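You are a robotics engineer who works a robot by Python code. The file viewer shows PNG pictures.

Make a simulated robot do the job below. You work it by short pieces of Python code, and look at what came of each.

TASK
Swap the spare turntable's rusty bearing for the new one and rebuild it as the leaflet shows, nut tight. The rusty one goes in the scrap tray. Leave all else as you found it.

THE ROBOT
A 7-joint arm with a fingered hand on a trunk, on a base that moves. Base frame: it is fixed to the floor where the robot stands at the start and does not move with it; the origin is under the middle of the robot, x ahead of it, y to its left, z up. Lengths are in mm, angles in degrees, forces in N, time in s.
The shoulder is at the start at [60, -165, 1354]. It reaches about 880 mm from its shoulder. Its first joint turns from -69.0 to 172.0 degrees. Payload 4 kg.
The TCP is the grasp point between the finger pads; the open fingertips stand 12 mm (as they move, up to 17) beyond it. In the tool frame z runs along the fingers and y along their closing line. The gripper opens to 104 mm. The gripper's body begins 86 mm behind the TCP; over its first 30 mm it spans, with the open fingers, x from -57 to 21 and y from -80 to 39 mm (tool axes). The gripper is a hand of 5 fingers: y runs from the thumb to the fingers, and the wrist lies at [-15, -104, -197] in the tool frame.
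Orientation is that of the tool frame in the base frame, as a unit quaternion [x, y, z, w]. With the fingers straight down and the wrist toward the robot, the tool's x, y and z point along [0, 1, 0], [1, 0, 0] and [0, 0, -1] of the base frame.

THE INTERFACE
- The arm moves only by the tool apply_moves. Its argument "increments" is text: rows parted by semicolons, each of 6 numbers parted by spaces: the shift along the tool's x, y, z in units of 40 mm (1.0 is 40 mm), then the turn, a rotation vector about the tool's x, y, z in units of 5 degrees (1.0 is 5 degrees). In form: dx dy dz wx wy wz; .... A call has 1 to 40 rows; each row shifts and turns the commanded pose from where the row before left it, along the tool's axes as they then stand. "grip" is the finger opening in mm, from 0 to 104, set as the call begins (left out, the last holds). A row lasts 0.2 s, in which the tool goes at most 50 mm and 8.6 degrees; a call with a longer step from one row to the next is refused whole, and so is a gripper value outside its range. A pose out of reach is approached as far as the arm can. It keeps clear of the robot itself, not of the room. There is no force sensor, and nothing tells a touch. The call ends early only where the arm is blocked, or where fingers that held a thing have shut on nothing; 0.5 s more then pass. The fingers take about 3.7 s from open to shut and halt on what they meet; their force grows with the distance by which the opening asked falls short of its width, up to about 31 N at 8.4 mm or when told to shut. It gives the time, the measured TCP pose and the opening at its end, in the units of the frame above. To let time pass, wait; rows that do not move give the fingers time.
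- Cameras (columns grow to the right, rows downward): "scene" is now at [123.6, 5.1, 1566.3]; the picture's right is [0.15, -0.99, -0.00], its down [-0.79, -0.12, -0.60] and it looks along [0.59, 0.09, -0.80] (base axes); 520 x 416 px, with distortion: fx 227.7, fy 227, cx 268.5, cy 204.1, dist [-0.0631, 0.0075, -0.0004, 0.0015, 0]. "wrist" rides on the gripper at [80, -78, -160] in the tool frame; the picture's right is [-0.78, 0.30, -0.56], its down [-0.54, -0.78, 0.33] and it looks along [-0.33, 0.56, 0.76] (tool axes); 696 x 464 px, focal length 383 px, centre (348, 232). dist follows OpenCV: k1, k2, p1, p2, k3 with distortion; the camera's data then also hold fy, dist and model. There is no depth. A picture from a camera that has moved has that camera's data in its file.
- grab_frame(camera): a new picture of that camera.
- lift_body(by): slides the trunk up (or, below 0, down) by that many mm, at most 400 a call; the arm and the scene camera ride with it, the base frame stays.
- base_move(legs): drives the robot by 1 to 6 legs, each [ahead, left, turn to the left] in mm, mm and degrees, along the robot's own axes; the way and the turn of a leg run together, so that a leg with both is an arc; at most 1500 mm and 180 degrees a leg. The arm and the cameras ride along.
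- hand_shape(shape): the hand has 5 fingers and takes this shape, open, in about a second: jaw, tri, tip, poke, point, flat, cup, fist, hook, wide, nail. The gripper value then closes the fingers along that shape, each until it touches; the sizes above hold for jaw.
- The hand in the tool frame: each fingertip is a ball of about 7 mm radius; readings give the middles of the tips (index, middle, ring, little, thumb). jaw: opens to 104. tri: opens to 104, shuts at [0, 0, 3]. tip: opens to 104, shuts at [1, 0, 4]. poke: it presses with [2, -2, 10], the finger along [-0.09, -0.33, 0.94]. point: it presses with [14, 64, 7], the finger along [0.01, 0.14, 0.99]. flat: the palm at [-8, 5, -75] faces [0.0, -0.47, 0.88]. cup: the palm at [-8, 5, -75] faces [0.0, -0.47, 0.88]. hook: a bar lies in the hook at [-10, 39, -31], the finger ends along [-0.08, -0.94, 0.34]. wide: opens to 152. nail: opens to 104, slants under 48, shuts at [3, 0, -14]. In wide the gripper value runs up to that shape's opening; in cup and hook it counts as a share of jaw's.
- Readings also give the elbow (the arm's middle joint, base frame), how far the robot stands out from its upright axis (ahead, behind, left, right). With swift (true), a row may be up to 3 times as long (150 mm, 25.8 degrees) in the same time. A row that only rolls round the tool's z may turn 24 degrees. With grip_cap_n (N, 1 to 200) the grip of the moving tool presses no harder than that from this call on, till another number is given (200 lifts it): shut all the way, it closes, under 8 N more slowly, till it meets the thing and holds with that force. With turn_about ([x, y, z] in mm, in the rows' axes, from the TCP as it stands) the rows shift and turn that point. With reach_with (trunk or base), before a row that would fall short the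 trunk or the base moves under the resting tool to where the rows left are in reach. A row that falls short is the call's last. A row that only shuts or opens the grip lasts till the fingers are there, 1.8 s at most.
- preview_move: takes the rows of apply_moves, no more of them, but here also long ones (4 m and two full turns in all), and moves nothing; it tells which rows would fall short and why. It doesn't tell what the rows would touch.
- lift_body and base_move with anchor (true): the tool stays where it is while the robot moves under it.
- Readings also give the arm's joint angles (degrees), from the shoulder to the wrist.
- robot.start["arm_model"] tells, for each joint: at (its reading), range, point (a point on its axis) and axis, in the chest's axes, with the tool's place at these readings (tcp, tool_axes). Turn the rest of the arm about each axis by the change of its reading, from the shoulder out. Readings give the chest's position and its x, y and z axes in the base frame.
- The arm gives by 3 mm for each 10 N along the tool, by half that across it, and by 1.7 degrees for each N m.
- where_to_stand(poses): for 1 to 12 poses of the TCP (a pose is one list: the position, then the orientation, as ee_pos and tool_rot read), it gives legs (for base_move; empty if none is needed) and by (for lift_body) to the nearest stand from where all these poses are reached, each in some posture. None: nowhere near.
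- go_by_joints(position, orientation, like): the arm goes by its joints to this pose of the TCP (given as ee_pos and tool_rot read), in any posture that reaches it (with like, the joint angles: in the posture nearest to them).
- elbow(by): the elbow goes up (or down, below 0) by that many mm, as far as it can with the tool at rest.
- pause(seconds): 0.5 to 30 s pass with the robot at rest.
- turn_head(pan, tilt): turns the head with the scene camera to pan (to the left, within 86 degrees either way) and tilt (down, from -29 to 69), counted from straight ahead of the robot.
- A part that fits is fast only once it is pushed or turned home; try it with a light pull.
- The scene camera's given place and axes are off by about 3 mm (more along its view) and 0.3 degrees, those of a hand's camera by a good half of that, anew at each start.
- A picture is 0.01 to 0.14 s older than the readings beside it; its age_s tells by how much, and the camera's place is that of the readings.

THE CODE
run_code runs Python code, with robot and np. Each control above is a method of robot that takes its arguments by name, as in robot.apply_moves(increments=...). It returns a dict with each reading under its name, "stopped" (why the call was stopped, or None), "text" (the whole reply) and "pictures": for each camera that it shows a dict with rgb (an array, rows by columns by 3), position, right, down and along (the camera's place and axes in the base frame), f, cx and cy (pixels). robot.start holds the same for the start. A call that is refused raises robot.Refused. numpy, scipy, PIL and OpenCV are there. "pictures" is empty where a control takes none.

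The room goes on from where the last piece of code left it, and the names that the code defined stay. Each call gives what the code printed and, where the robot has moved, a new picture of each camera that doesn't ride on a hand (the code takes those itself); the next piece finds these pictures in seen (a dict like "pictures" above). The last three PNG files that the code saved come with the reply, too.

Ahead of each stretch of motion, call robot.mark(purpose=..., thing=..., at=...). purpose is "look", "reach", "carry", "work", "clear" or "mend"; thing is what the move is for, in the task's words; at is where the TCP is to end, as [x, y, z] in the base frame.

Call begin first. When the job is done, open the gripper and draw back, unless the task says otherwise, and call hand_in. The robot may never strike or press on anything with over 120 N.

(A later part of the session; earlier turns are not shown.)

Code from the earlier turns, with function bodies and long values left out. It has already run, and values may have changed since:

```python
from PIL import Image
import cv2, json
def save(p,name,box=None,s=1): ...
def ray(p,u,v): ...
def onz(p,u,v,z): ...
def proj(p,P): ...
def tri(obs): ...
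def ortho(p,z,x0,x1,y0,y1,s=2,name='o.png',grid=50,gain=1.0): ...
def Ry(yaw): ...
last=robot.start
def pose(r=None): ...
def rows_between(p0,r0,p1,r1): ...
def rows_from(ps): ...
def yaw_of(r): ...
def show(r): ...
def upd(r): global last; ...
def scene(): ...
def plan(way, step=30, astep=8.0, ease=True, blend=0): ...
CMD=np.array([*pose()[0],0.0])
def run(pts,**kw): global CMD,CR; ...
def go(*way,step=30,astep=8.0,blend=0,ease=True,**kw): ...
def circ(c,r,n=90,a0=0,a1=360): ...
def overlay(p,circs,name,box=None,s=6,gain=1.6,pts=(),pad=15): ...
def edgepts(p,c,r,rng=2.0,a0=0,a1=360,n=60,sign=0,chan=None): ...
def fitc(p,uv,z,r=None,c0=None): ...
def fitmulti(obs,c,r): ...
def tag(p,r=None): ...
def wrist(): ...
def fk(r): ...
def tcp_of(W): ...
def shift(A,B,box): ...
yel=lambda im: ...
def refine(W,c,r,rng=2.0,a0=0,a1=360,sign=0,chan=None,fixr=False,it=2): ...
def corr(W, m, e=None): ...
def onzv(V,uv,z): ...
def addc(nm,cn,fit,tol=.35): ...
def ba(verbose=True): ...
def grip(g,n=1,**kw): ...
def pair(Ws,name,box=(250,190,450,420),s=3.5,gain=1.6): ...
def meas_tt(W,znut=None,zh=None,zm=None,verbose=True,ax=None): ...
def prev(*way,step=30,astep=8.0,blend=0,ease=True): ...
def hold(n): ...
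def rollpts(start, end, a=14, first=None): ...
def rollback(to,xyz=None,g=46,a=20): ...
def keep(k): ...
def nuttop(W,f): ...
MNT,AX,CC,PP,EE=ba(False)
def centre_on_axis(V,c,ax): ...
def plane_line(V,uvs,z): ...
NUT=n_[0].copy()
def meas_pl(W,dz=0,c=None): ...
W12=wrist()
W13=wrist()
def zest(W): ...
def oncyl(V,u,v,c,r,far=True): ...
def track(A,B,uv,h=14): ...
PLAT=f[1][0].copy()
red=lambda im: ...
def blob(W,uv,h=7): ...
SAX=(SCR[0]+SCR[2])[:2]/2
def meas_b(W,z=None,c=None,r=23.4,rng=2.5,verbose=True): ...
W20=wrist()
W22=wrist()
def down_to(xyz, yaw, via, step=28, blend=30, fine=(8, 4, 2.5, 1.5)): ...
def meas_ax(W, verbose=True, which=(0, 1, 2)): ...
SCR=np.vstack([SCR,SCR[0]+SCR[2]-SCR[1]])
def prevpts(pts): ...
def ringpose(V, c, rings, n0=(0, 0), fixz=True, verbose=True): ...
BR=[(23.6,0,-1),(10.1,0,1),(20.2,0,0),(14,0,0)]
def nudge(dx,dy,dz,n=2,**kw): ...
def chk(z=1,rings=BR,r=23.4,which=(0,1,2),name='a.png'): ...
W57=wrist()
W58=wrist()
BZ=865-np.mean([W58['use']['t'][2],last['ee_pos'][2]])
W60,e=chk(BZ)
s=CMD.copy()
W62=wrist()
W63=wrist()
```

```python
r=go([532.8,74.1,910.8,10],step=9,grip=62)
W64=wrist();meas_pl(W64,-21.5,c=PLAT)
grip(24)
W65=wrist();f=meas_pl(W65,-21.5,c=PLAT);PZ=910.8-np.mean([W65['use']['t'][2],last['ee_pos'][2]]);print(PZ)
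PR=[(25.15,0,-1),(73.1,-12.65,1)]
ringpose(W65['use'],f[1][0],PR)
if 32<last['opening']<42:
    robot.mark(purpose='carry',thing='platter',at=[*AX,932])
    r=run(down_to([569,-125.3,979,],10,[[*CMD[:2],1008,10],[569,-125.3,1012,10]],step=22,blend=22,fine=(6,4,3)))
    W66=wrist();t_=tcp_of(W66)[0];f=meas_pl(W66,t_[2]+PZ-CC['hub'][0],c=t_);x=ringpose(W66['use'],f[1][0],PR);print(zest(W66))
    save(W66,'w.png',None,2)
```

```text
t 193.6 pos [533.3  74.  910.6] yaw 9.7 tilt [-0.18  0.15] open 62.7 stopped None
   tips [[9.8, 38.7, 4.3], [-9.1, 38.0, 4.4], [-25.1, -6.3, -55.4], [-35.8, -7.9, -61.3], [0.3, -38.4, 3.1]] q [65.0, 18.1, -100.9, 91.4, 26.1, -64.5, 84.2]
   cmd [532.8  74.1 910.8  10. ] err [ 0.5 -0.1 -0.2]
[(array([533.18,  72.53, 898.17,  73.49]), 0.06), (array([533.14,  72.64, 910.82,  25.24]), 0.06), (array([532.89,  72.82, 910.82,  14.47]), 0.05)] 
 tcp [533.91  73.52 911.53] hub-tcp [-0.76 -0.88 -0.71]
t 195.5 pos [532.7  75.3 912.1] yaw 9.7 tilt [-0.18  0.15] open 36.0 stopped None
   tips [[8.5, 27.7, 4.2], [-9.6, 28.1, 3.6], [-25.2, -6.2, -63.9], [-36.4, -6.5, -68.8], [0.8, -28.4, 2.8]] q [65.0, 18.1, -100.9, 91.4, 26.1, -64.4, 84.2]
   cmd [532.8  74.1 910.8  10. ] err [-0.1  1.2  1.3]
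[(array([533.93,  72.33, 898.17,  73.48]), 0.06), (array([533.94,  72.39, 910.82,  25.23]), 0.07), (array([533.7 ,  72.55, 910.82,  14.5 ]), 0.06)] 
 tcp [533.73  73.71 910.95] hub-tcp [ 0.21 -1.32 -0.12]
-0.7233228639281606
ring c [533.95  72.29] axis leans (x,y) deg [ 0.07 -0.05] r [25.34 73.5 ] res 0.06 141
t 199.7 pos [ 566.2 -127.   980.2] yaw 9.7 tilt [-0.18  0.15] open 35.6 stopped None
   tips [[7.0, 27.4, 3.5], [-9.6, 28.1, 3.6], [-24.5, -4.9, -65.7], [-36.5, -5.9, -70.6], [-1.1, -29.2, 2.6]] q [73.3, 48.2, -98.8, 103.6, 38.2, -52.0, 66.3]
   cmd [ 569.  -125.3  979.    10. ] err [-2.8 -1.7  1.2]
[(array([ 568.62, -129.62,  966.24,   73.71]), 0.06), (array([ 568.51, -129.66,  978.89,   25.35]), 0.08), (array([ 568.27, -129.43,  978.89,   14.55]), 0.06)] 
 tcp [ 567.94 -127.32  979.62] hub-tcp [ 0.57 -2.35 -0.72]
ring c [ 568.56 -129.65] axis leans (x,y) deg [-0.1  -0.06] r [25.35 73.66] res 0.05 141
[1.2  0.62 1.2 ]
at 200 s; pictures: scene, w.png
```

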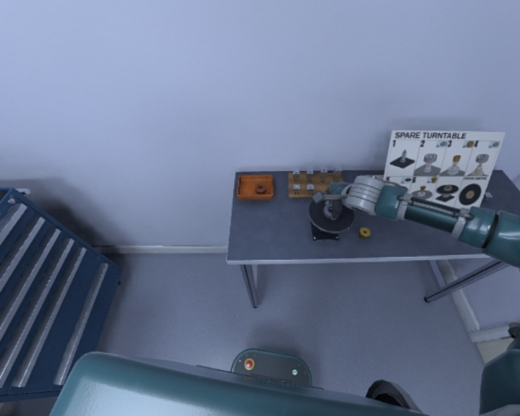

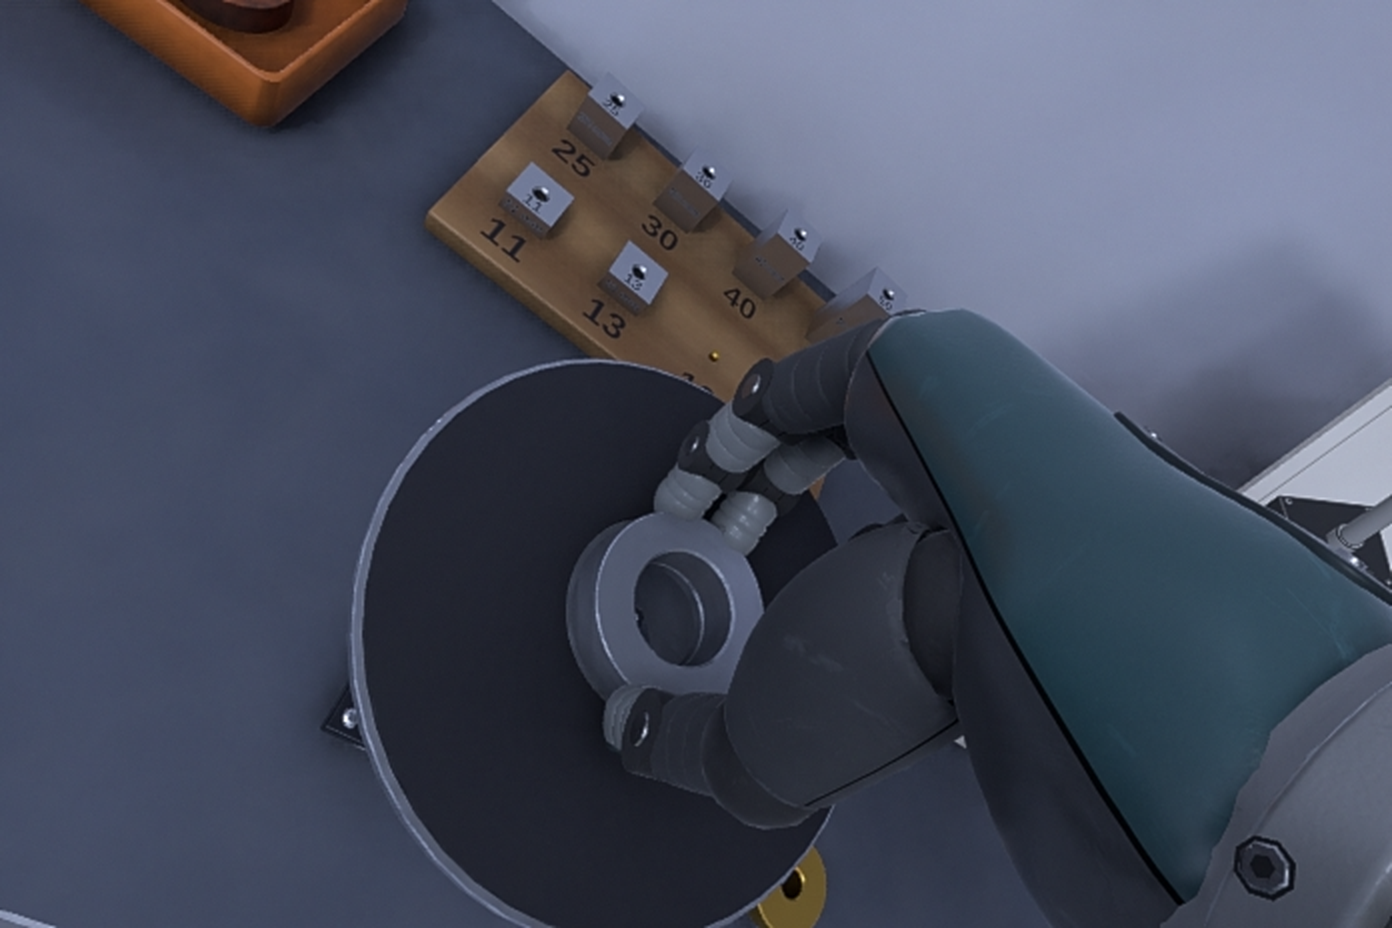

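```python
axr=meas_ax(W22,False);VR=W22['use']
def omatch(V,box,z,s=4,m=6):
    x0,x1,y0,y1=box
    a=ortho(VR,z,x0,x1,y0,y1,s,None,0).astype(np.float32).mean(2);b=ortho(V,z,x0-m,x1+m,y0-m,y1+m,s,None,0).astype(np.float32).mean(2)
    M=cv2.matchTemplate(b,a,cv2.TM_CCOEFF_NORMED);j,i=np.unravel_index(M.argmax(),M.shape)
    sub=lambda l,c,r_:.5*(l-r_)/(l-2*c+r_)
    try: di,dj=sub(*M[j,i-1:i+2]),sub(*M[j-1:j+2,i])
    except Exception: di=dj=0
    return np.array([m-(j+dj)/s,m-(i+di)/s]),round(float(M.max()),2)
def chkpl(W=None):
    W=W or wrist();t_=tcp_of(W)[0];V=corr(W,MNT);W['use']=V
    h=refine(V,[t_[0]+.3,t_[1]-1.5,t_[2]-12.65],73.3,4,sign=1,it=3)[0]
    x=ringpose(V,[*h[:2],t_[2]],PR)
    k=73.36/x[5];c=V['position']+k*(np.array([*x[:2],t_[2]])-V['position'])
    d1=omatch(V,(695,735,-85,30),861);d2=omatch(V,(510,526,-95,-80),860,m=4)
    print('hub top',c,'tcp',t_,'rel',c-t_,'z',zest(W));print(' board',d1,'axis-part',axr+d1[0]-c[:2],' corner',d2,'axis-part',axr+d2[0]-c[:2])
    return W
chkpl(W66);chkpl(W12);chkpl(W13)
V=W66['use'];print('screw',SAX+onz(V,349.5/2-.25,718/2-.25,862)[:2]-SCR[1][:2])
Image.fromarray(np.hstack([ortho(v,861,500,545,-115,-70,14,None,5,2) for v in (VR,V)])).save('a.png');print(axr)
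```

```text
ring c [ 568.17 -129.35] axis leans (x,y) deg [-0.11 -0.04] r [25.24 73.34] res 0.04 141
hub top [ 568.19 -129.37  979.58] tcp [ 567.94 -127.32  979.62] rel [ 0.25 -2.05 -0.04] z [1.2  0.62 1.2 ]
 board (array([-0.47, -0.19]), 0.91) axis-part [-0.09  2.27]  corner (array([0.46, 0.26]), 0.96) axis-part [0.84 2.72]
ring c [ 568.88 -126.17] axis leans (x,y) deg [-0.07 -0.13] r [25.26 73.42] res 0.05 144
hub top [ 568.8  -126.12  932.3 ] tcp [ 568.04 -125.57  932.18] rel [ 0.77 -0.55  0.13] z [  1.2  -46.82   1.2 ]
 board (array([-0.13,  1.19]), 0.99) axis-part [-0.36  0.41]  corner (array([-4.,  4.]), 0.18) axis-part [-4.23  3.22]
ring c [ 568.43 -128.36] axis leans (x,y) deg [ 0.59 -1.02] r [25.2  73.27] res 0.06 145
hub top [ 568.54 -128.43  951.18] tcp [ 567.56 -127.56  951.37] rel [ 0.98 -0.87 -0.19] z [  1.2  -27.63   1.2 ]
 board (array([-3.36, -0.56]), 0.98) axis-part [-3.33  0.97]  corner (array([-1.78,  1.12]), 0.61) axis-part [-1.75  2.65]
screw [ 568.2  -126.43]
[ 568.57 -126.91]
at 200 s; pictures: a.png
```

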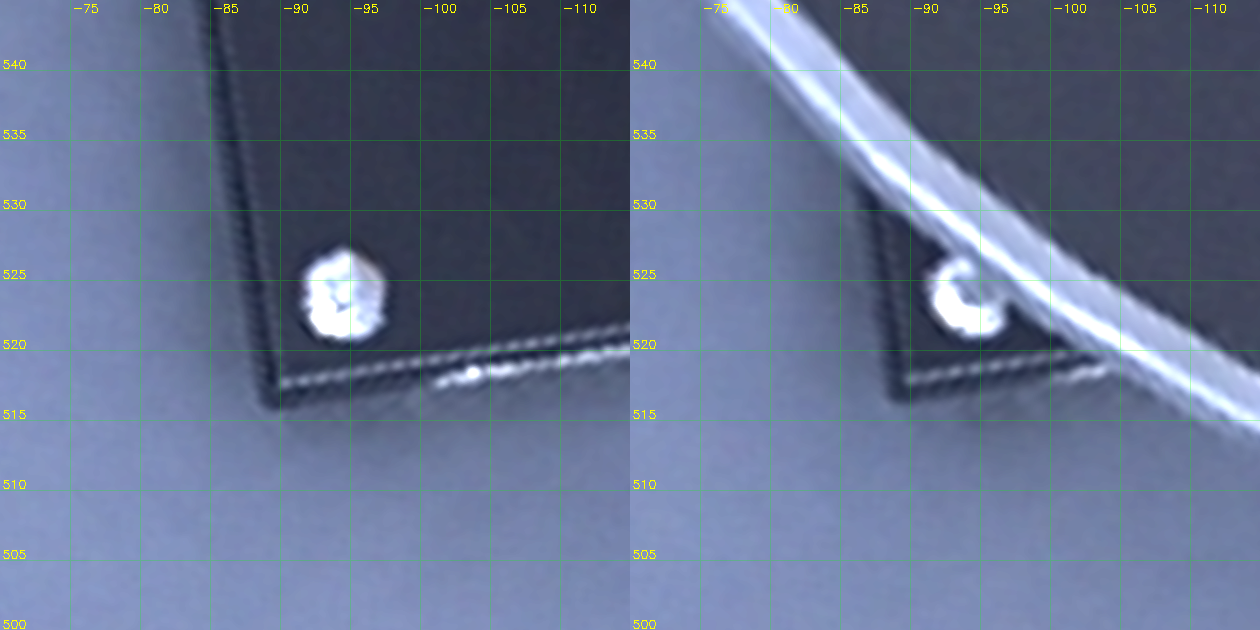

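```python
nudge(.5,2.6,-4,3)
W67=chkpl()
```

```text
t 201.1 pos [ 568.7 -123.8  975. ] yaw 9.7 tilt [-0.09  0.07] open 35.6 stopped None
   tips [[7.0, 27.4, 3.5], [-9.6, 28.1, 3.6], [-24.5, -4.9, -65.7], [-36.5, -5.9, -70.6], [-1.1, -29.2, 2.6]] q [72.8, 47.6, -98.8, 102.8, 37.8, -51.7, 66.4]
   cmd [ 569.5 -122.7  975.    10. ] err [-0.8 -1.1  0. ]
ring c [ 570.21 -127.59] axis leans (x,y) deg [-0.2  -0.05] r [25.23 73.34] res 0.05 140
hub top [ 570.23 -127.61  975.25] tcp [ 569.99 -125.56  975.29] rel [ 0.24 -2.05 -0.04] z [0.   0.29 0.51]
 board (array([-0.36,  0.26]), 0.91) axis-part [-2.02  0.97]  corner (array([0.43, 0.53]), 0.96) axis-part [-1.22  1.24]
at 201 s; pictures: scene
```

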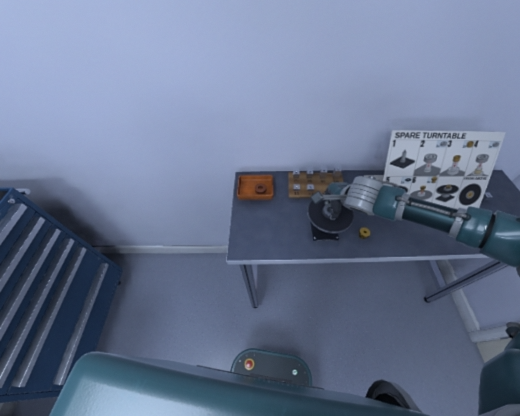

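```python
nudge(-1.2,1.1,-1,2)
W68=chkpl()
```

```text
t 201.8 pos [ 567.8 -122.5  974.6] yaw 9.7 tilt [-0.18  0.15] open 35.6 stopped None
   tips [[7.0, 27.4, 3.5], [-9.6, 28.1, 3.6], [-24.5, -4.9, -65.7], [-36.5, -5.9, -70.6], [-1.1, -29.2, 2.6]] q [72.6, 47.4, -98.7, 102.8, 37.4, -51.9, 66.8]
   cmd [ 568.3 -121.6  974.    10. ] err [-0.5 -0.9  0.6]
ring c [ 570.28 -124.81] axis leans (x,y) deg [-0.12  0.01] r [25.24 73.35] res 0.05 141
hub top [ 570.29 -124.82  973.91] tcp [ 570.06 -122.78  973.93] rel [ 0.24 -2.04 -0.03] z [ 0.6  -0.07  0.89]
 board (array([0.24, 0.5 ]), 0.92) axis-part [-1.48 -1.59]  corner (array([1.15, 1.06]), 0.94) axis-part [-0.57 -1.02]
at 202 s; pictures: scene
```

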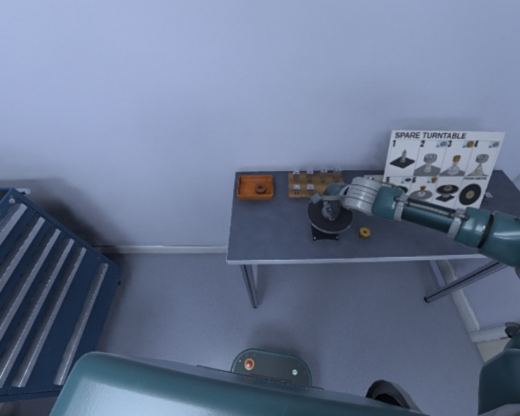

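```python
run([np.array([567.8,-122.5,z,10]) for z in (973.5,972.3,970.8,969,967)])
W69=chkpl();pair([W68,W69],'a.png')
```

```text
t 203.3 pos [ 566.2 -123.2  966.9] yaw 9.7 tilt [0. 0.] open 35.6 stopped None
   tips [[7.0, 27.4, 3.5], [-9.6, 28.1, 3.6], [-24.5, -4.9, -65.7], [-36.5, -5.9, -70.6], [-1.1, -29.2, 2.6]] q [71.6, 47.3, -98.7, 102.4, 36.3, -51.4, 67.2]
   cmd [ 567.8 -122.5  967.    10. ] err [-1.6 -0.7 -0.1]
ring c [ 567.09 -125.95] axis leans (x,y) deg [-0.34  0.69] r [25.24 73.35] res 0.06 144
hub top [ 567.11 -125.96  966.04] tcp [ 566.82 -123.95  966.07] rel [ 0.29 -2.01 -0.03] z [-0.1  -0.93  0.23]
 board (array([-2.34,  0.1 ]), 0.95) axis-part [-0.88 -0.84]  corner (array([-1.04,  0.78]), 0.66) axis-part [ 0.42 -0.16]
at 203 s; pictures: scene, a.png
```

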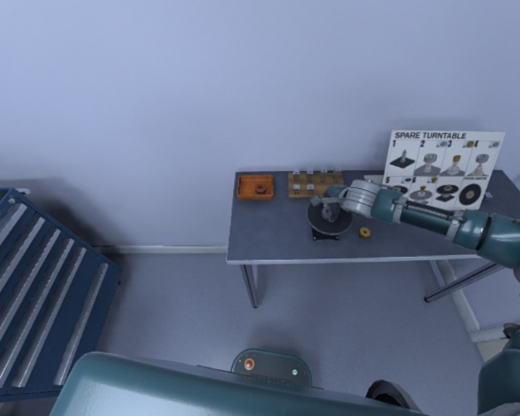

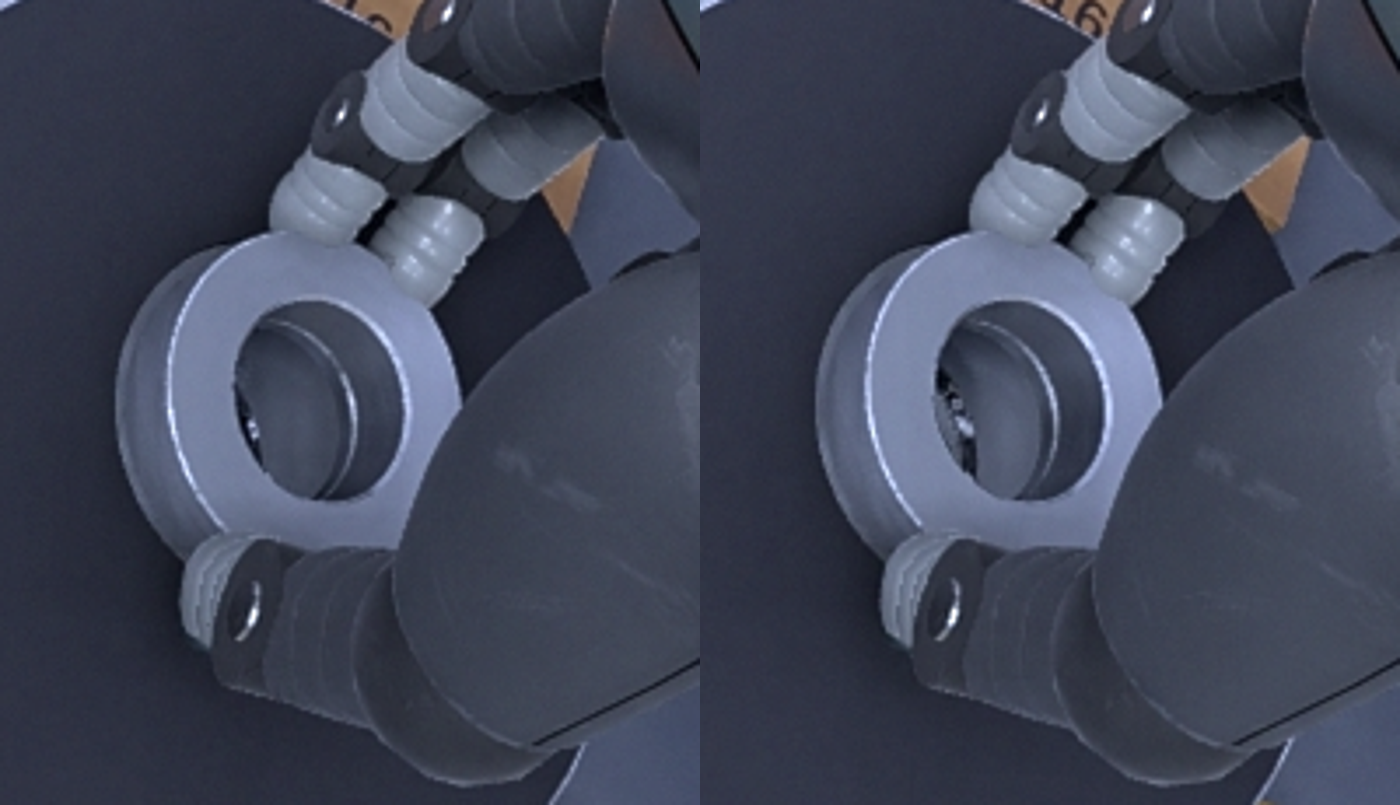

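```python
run([np.array([568,-122.8,z,10]) for z in (963,958,953,948.5,945,942.5,940,937.5)])
W70=chkpl()
if zest(W70).mean()<2.2:
    run([np.array([568,-122.8,z,10]) for z in (934.5,931.5,929)])
    W71=chkpl();pair([W12,W70,W71],'a.png',box=(270,220,400,400),s=4)
else: pair([W69,W70],'a.png')
```

```text
t 205.2 pos [ 567.  -124.   937.1] yaw 9.7 tilt [-0.09  0.07] open 35.6 stopped None
   tips [[7.0, 27.4, 3.5], [-9.6, 28.1, 3.6], [-24.5, -4.9, -65.7], [-36.5, -5.9, -70.6], [-1.1, -29.2, 2.6]] q [69.3, 45.7, -100.2, 99.3, 33.2, -48.7, 69.2]
   cmd [ 568.  -122.8  937.5   10. ] err [-1.  -1.2 -0.4]
ring c [ 568.24 -125.6 ] axis leans (x,y) deg [-0.37  1.21] r [25.25 73.35] res 0.06 143
hub top [ 568.25 -125.61  937.04] tcp [ 567.97 -123.54  937.06] rel [ 0.28 -2.07 -0.02] z [-0.4  -0.44  0.22]
 board (array([-1.2 ,  0.05]), 0.99) axis-part [-0.88 -1.25]  corner (array([-4.,  4.]), 0.43) axis-part [-3.68  2.7 ]
t 206.0 pos [ 566.9 -123.3  930.3] yaw 9.7 tilt [0.07 0.09] open 35.6 stopped None
   tips [[7.0, 27.4, 3.5], [-9.6, 28.1, 3.6], [-24.5, -4.9, -65.7], [-36.5, -5.9, -70.6], [-1.1, -29.2, 2.6]] q [68.4, 45.4, -100.0, 98.6, 32.1, -48.2, 69.6]
   cmd [ 568.  -122.8  929.    10. ] err [-1.1 -0.5  1.3]
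ring c [ 568.7  -126.53] axis leans (x,y) deg [-0.33  0.23] r [25.32 73.51] res 0.06 144
hub top [ 568.52 -126.4   932.1 ] tcp [ 568.15 -124.14  931.78] rel [ 0.37 -2.26  0.32] z [1.3  2.78 2.61]
 board (array([ 0.49, -0.01]), 0.99) axis-part [ 0.54 -0.52]  corner (array([-4.,  4.]), 0.44) axis-part [-3.95  3.49]
at 206 s; pictures: scene, a.png
```

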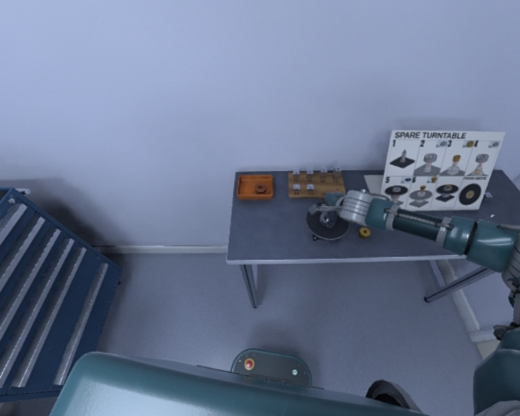

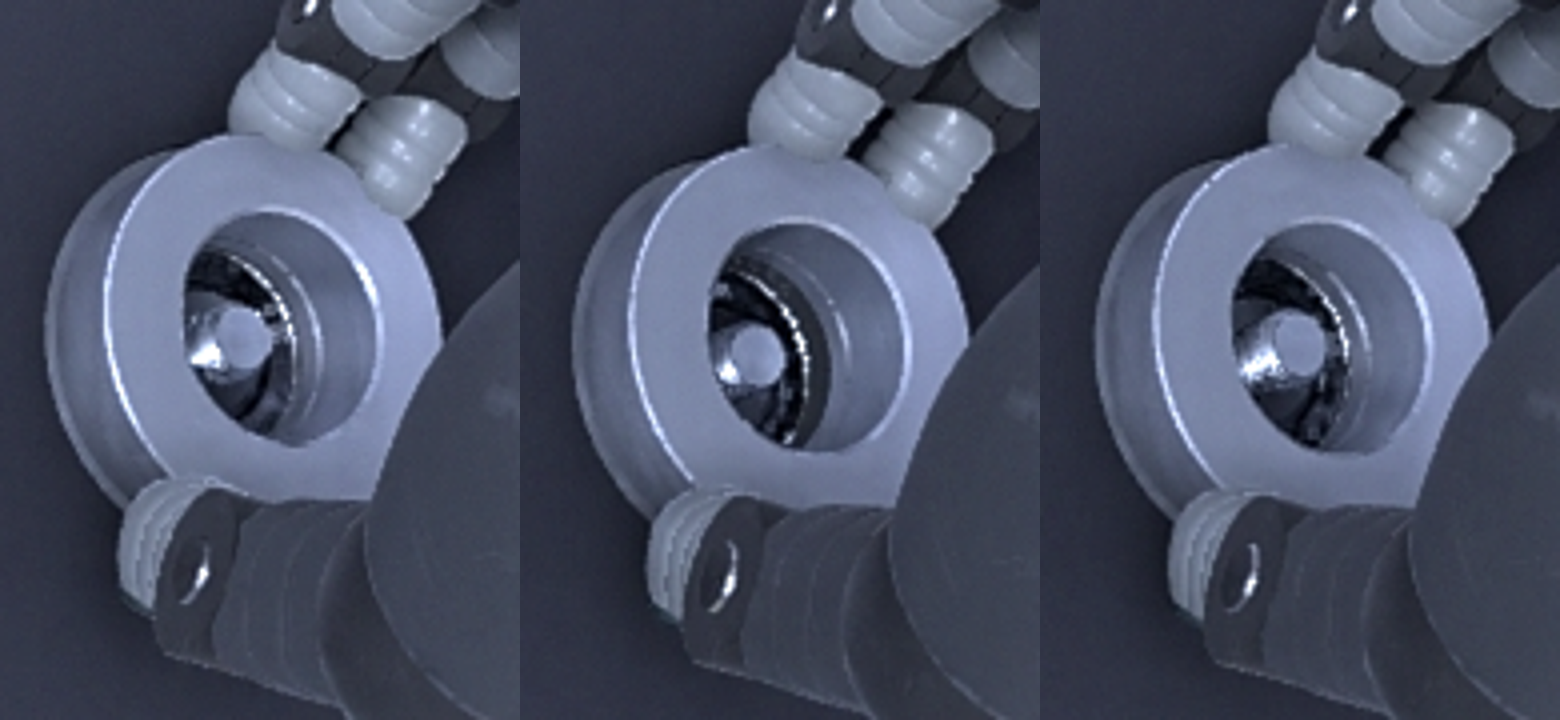

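```python
robot.mark(purpose='clear',thing='platter',at=[*AX,960])
s=CMD.copy();run([np.array([s[0],s[1],z,10]) for z in (931.5,933,933.5,933.5)],grip=60)
robot.mark(purpose='reach',thing='nut',at=[561.3,-263.3,880])
r=go([s[0],s[1],966,10],[562.5,-262,962,10],[562.5,-262,901,10],step=24,blend=22)
W72=wrist()
NR=[(17.8,-.3,-1),(5.33,0,1)]
def meas_n(W,z,c=None):
    V=corr(W,MNT);W['use']=V;c=V['t'] if c is None else c
    a=refine(V,[*c[:2],z],5.3,3,sign=1,it=3)[0];b=refine(V,[*a[:2],z-.3],17.8,.8,sign=-1,chan=yel)[0]
    print('nut',a,b,'tcp',V['t'],'rel',a[:3]-V['t']);return a
n=meas_n(W72,881.3,NUT);print(zest(W72));save(W72,'w.png',None,2)
```

```text
t 207.3 pos [ 567.2 -123.6  934.2] yaw 9.7 tilt [-0.18  0.15] open 61.0 stopped None
   tips [[8.8, 37.3, 3.7], [-9.4, 37.9, 4.1], [-25.1, -6.6, -59.0], [-37.6, -8.5, -64.6], [-0.9, -39.1, 3.3]] q [68.7, 45.5, -100.0, 98.7, 32.9, -48.3, 69.1]
   cmd [ 568.  -122.8  933.5   10. ] err [-0.8 -0.8  0.7]
t 210.0 pos [ 560.3 -263.4  901.5] yaw 9.7 tilt [-0.18  0.15] open 60.7 stopped None
   tips [[8.8, 37.3, 3.7], [-9.4, 37.9, 4.1], [-24.8, -7.1, -55.8], [-35.4, -7.8, -63.0], [-0.9, -39.1, 3.3]] q [67.1, 58.8, -103.1, 91.8, 39.0, -29.9, 56.2]
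   cmd [ 562.5 -262.   901.    10. ] err [-2.2 -1.4  0.5]
nut [ 562.33 -263.97  881.3     5.32] [ 562.45 -264.13  881.     17.87] tcp [ 562.48 -263.91  901.98] rel [ -0.15  -0.06 -20.68]
[0.5  0.98 1.6 ]
at 210 s; pictures: scene, w.png
```

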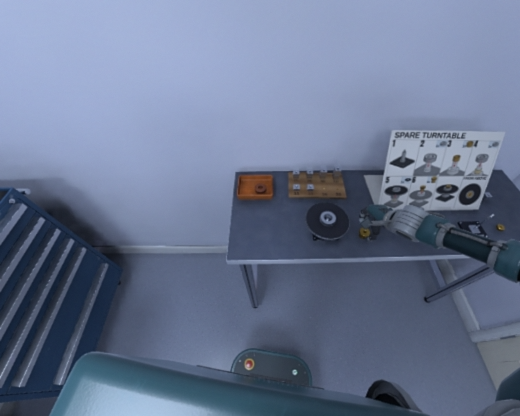

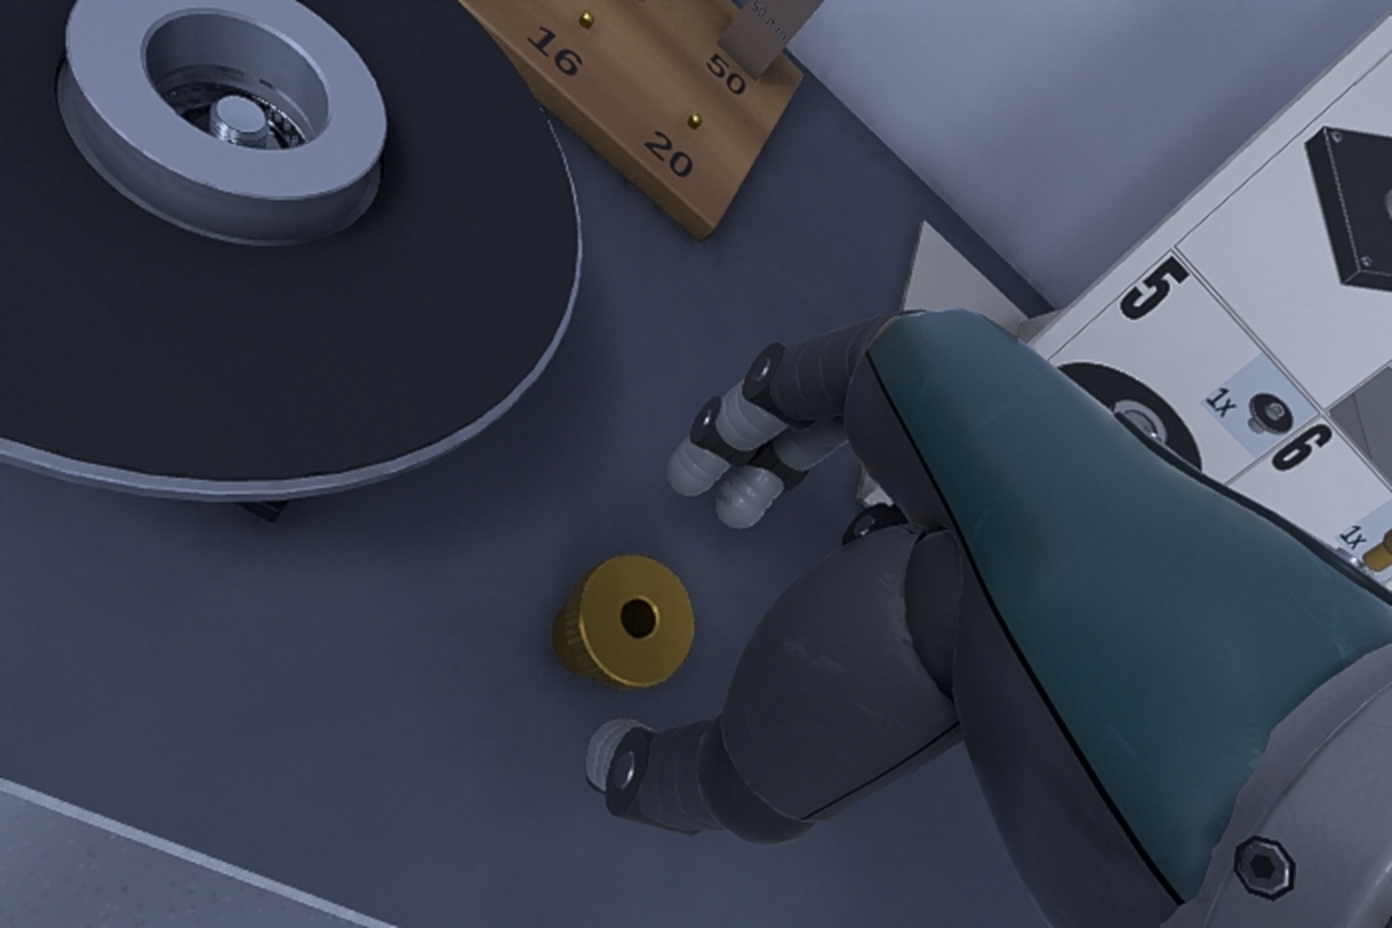

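```python
r=go([562.3,-262,879.3,10],step=9,grip=46)
W73=wrist();meas_n(W73,881.3)
grip(19)
W74=wrist();meas_n(W74,881.3);NZ=881.3-np.mean([W74['use']['t'][2],last['ee_pos'][2]]);print(NZ)
if 22<last['opening']<31:
    robot.mark(purpose='carry',thing='nut',at=[*AX,948])
    pts=plan([CMD,[*CMD[:2],900,10]],step=12,ease=False)
    pts+=plan([pts[-1],[*CMD[:2],985,40],[569,-125.5,988,150],[569,-125.5,972,160]],step=24,astep=8.4,blend=22)+[np.array([569,-125.5,z,160]) for z in (968,965)]
    if 'every row' in prevpts(pts):
        r=run(pts)
        W75=wrist();f=meas_pl(W75);n=meas_n(W75,tcp_of(W75)[0][2]+NZ);print('axis-nut',f[0][0][:2]-n[:2],zest(W75))
        overlay(W75['use'],[n,[*n[:2],n[2]-30,12],[*n[:2],n[2]-8,18],f[1][0],f[2][0]],'a.png',s=7,gain=2)
        n0=meas_n(W74,881.3);overlay(W74['use'],[n0,[*n0[:2],n0[2]-30,12],[*n0[:2],n0[2]-8,18]],'b.png',s=7,gain=2)
```

```text
t 211.2 pos [ 559.9 -263.9  878.9] yaw 9.7 tilt [-0.18  0.15] open 43.8 stopped None
   tips [[9.2, 29.0, 3.8], [-9.2, 28.9, 4.3], [-24.8, -7.1, -55.8], [-35.4, -7.8, -63.0], [0.3, -30.1, 2.7]] q [64.0, 57.1, -102.3, 88.8, 36.5, -28.0, 57.6]
   cmd [ 562.3 -262.   879.3   10. ] err [-2.4 -1.9 -0.4]
nut [ 561.08 -263.29  881.3     5.31] [ 561.29 -263.34  881.     17.77] tcp [ 561.48 -263.85  878.81] rel [-0.4   0.57  2.49]
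t 212.5 pos [ 560.3 -264.4  878.6] yaw 9.7 tilt [-0.16 -0.01] open 25.6 stopped None
   tips [[10.0, 21.8, 3.2], [-8.4, 21.5, 3.5], [-24.2, -7.4, -61.0], [-35.9, -6.9, -67.3], [-0.1, -19.3, 2.9]] q [64.0, 57.0, -102.2, 88.7, 36.4, -28.0, 57.6]
   cmd [ 562.3 -262.   879.3   10. ] err [-2.  -2.4 -0.7]
nut [ 562.9  -262.85  881.3     5.31] [ 563.03 -263.01  881.     17.75] tcp [ 561.8  -264.39  878.47] rel [1.1  1.53 2.83]
2.7628696790588947
23 every row is in reach
t 217.6 pos [ 569.  -126.9  964.3] yaw 159.6 tilt [-0.19 -0.13] open 25.5 stopped None
   tips [[8.9, 22.0, 3.8], [-9.2, 21.8, 4.0], [-24.5, -4.4, -66.4], [-37.2, -4.8, -70.9], [-0.1, -19.3, 2.9]] q [76.6, 16.4, -102.1, 38.0, 118.5, -98.4, -139.7]
   cmd [ 569.  -125.5  965.   160. ] err [ 0.  -1.4 -0.7]
[(array([ 568.22, -126.1 ,  919.67,   72.87]), 0.07), (array([ 568.21, -126.08,  932.32,   25.06]), 0.12), (array([ 568.17, -126.19,  932.32,   14.63]), 0.24)] 
 tcp [ 569.15 -125.8   964.03] hub-tcp [ -0.94  -0.27 -31.71]
nut [ 567.81 -125.99  966.8     5.41] [ 567.53 -126.15  966.5    17.77] tcp [ 569.15 -125.8   964.03] rel [-1.35 -0.19  2.76]
axis-nut [ 0.41 -0.11] [-0.7  -0.97  0.48]
nut [ 562.9  -262.85  881.3     5.31] [ 563.03 -263.01  881.     17.75] tcp [ 561.8  -264.39  878.47] rel [1.1  1.53 2.83]
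at 218 s; pictures: scene, a.png, b.png
```

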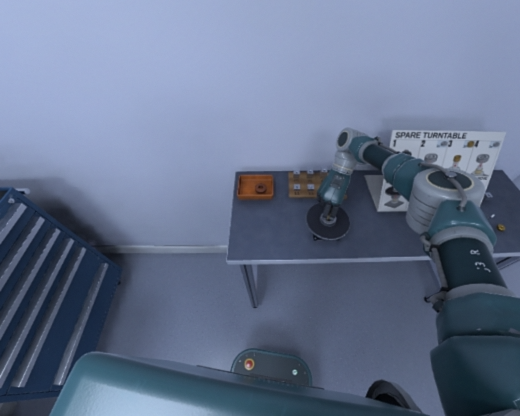

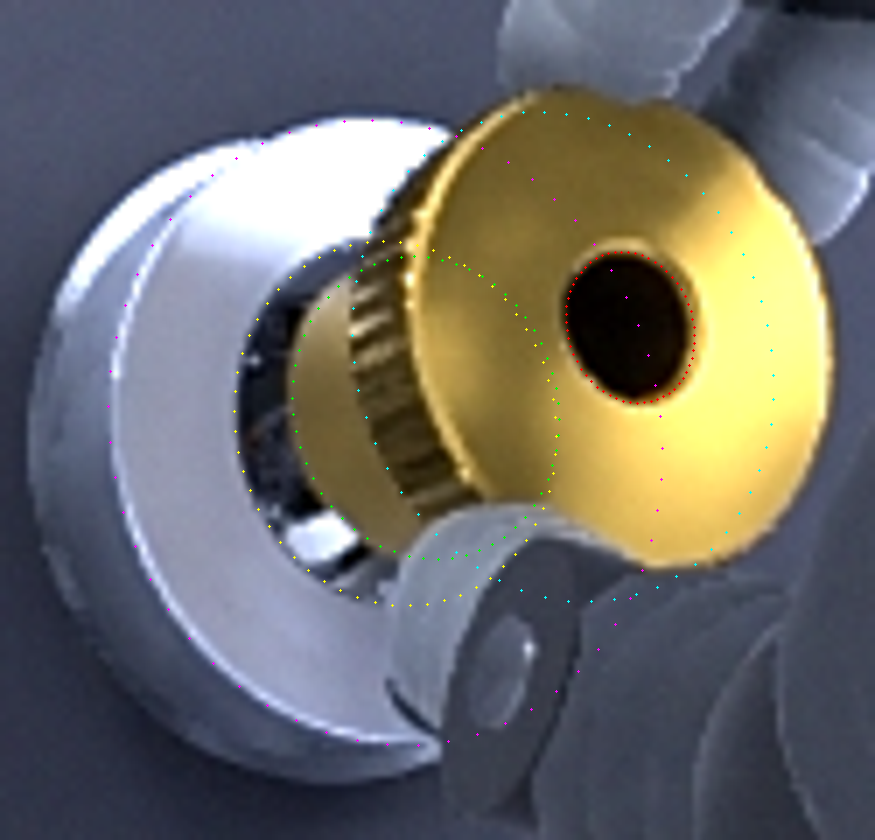

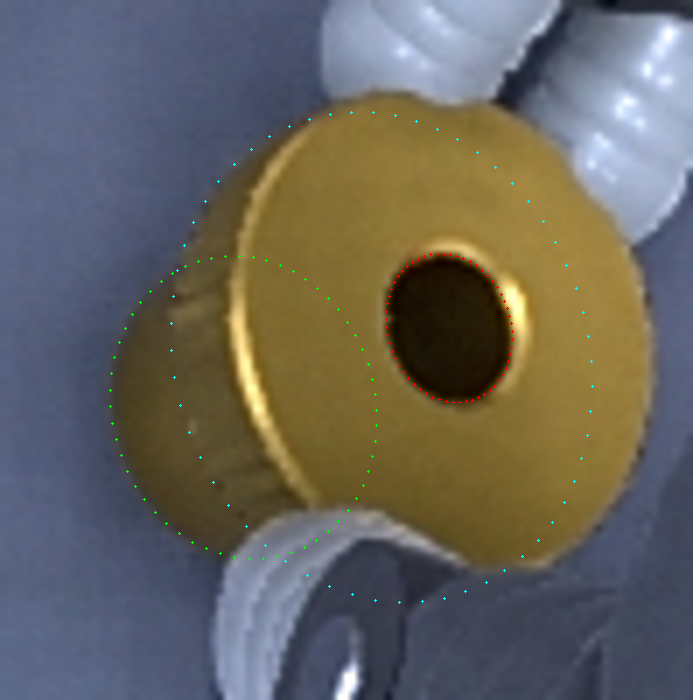

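```python
run([np.array([569.3,-125.6,z,160]) for z in (962,958,955,952.5,950.5,948.5,947,945.8)])
W76=wrist();fb=meas_tt(W76,znut=950);print(zest(W76));pair([W75,W76],'a.png')
```

```text
t 219.4 pos [ 569.  -127.9  947.7] yaw 159.5 tilt [-0.12 -0.22] open 26.0 stopped None
   tips [[7.7, 21.1, 3.2], [-7.9, 20.8, 2.7], [-24.5, -4.4, -66.4], [-37.2, -4.8, -70.9], [-1.7, -21.0, 3.6]] q [74.6, 14.4, -101.8, 33.9, 117.6, -98.0, -142.0]
   cmd [ 569.3 -125.6  945.8  160. ] err [-0.3 -2.3  1.9]
[(array([ 568.68, -127.63,  950.  ,    5.29]), 0.07), (array([ 568.39, -127.46,  949.6 ,   17.83]), 0.11), (array([ 567.78, -127.16,  932.32,   25.01]), 0.13), (array([ 567.83, -126.88,  919.67,   72.98]), 0.07)]
  nut top by axis [ 568.24 -126.69  948.51] in tool [-0.19  0.98 -1.83] tcp [ 569.09 -127.21  946.68]
[1.9  0.88 1.88]
at 219 s; pictures: scene, a.png
```

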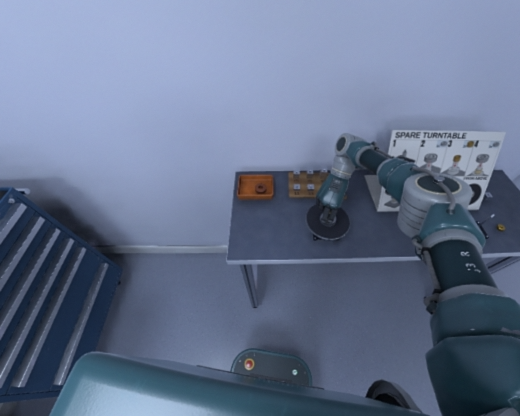

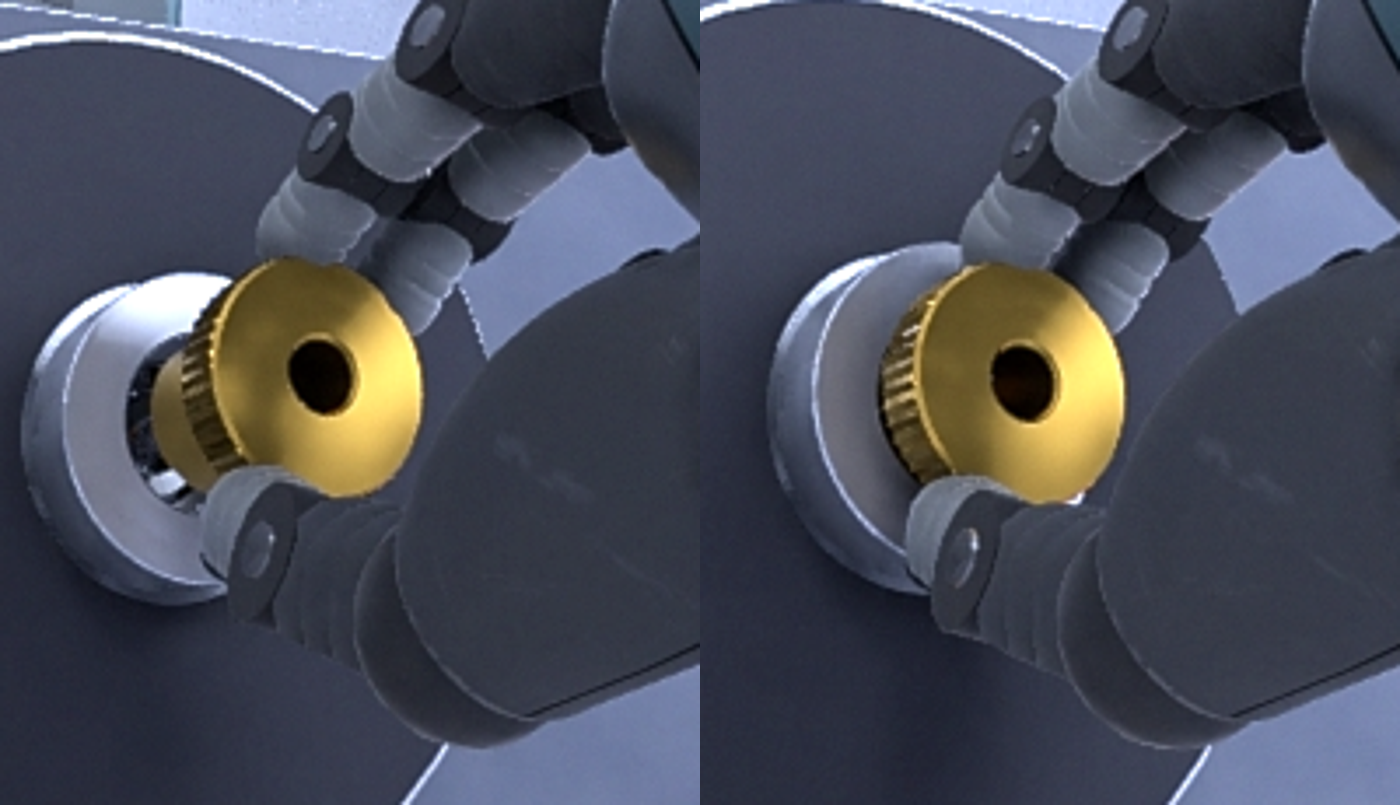

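```python
robot.mark(purpose='work',thing='nut (screw on)',at=[*AX,944])
r=run(rollpts(CMD,[569.3,-124.8,944.8,-110],12,first=[569.3,-125.2,945.3]))
Wa=wrist();fa=meas_tt(Wa,znut=948);print(zest(Wa));pair([W76,Wa],'a.png');tight=270
```

```text
t 224.8 pos [ 567.5 -125.5  945.5] yaw -109.9 tilt [0.04 0.23] open 26.0 stopped None
   tips [[7.7, 21.1, 3.2], [-9.5, 20.3, 3.4], [-24.5, -4.4, -66.4], [-37.2, -4.8, -70.9], [1.2, -21.2, 3.7]] q [64.1, 15.9, -81.7, 63.0, 52.6, -113.5, 155.6]
   cmd [ 569.3 -124.8  944.8 -110. ] err [-1.8 -0.7  0.7]
[(array([ 568.67, -125.69,  948.  ,    5.25]), 0.07), (array([ 568.47, -125.91,  947.6 ,   17.83]), 0.07), (array([ 568.36, -125.34,  932.32,   25.03]), 0.14), (array([ 568.18, -125.41,  919.67,   72.87]), 0.08)]
  nut top by axis [ 568.37 -125.83  947.52] in tool [ 0.53  0.79 -2.3 ] tcp [ 568.15 -124.9   945.22]
[0.7  0.42 2.58]
at 225 s; pictures: scene, a.png
```

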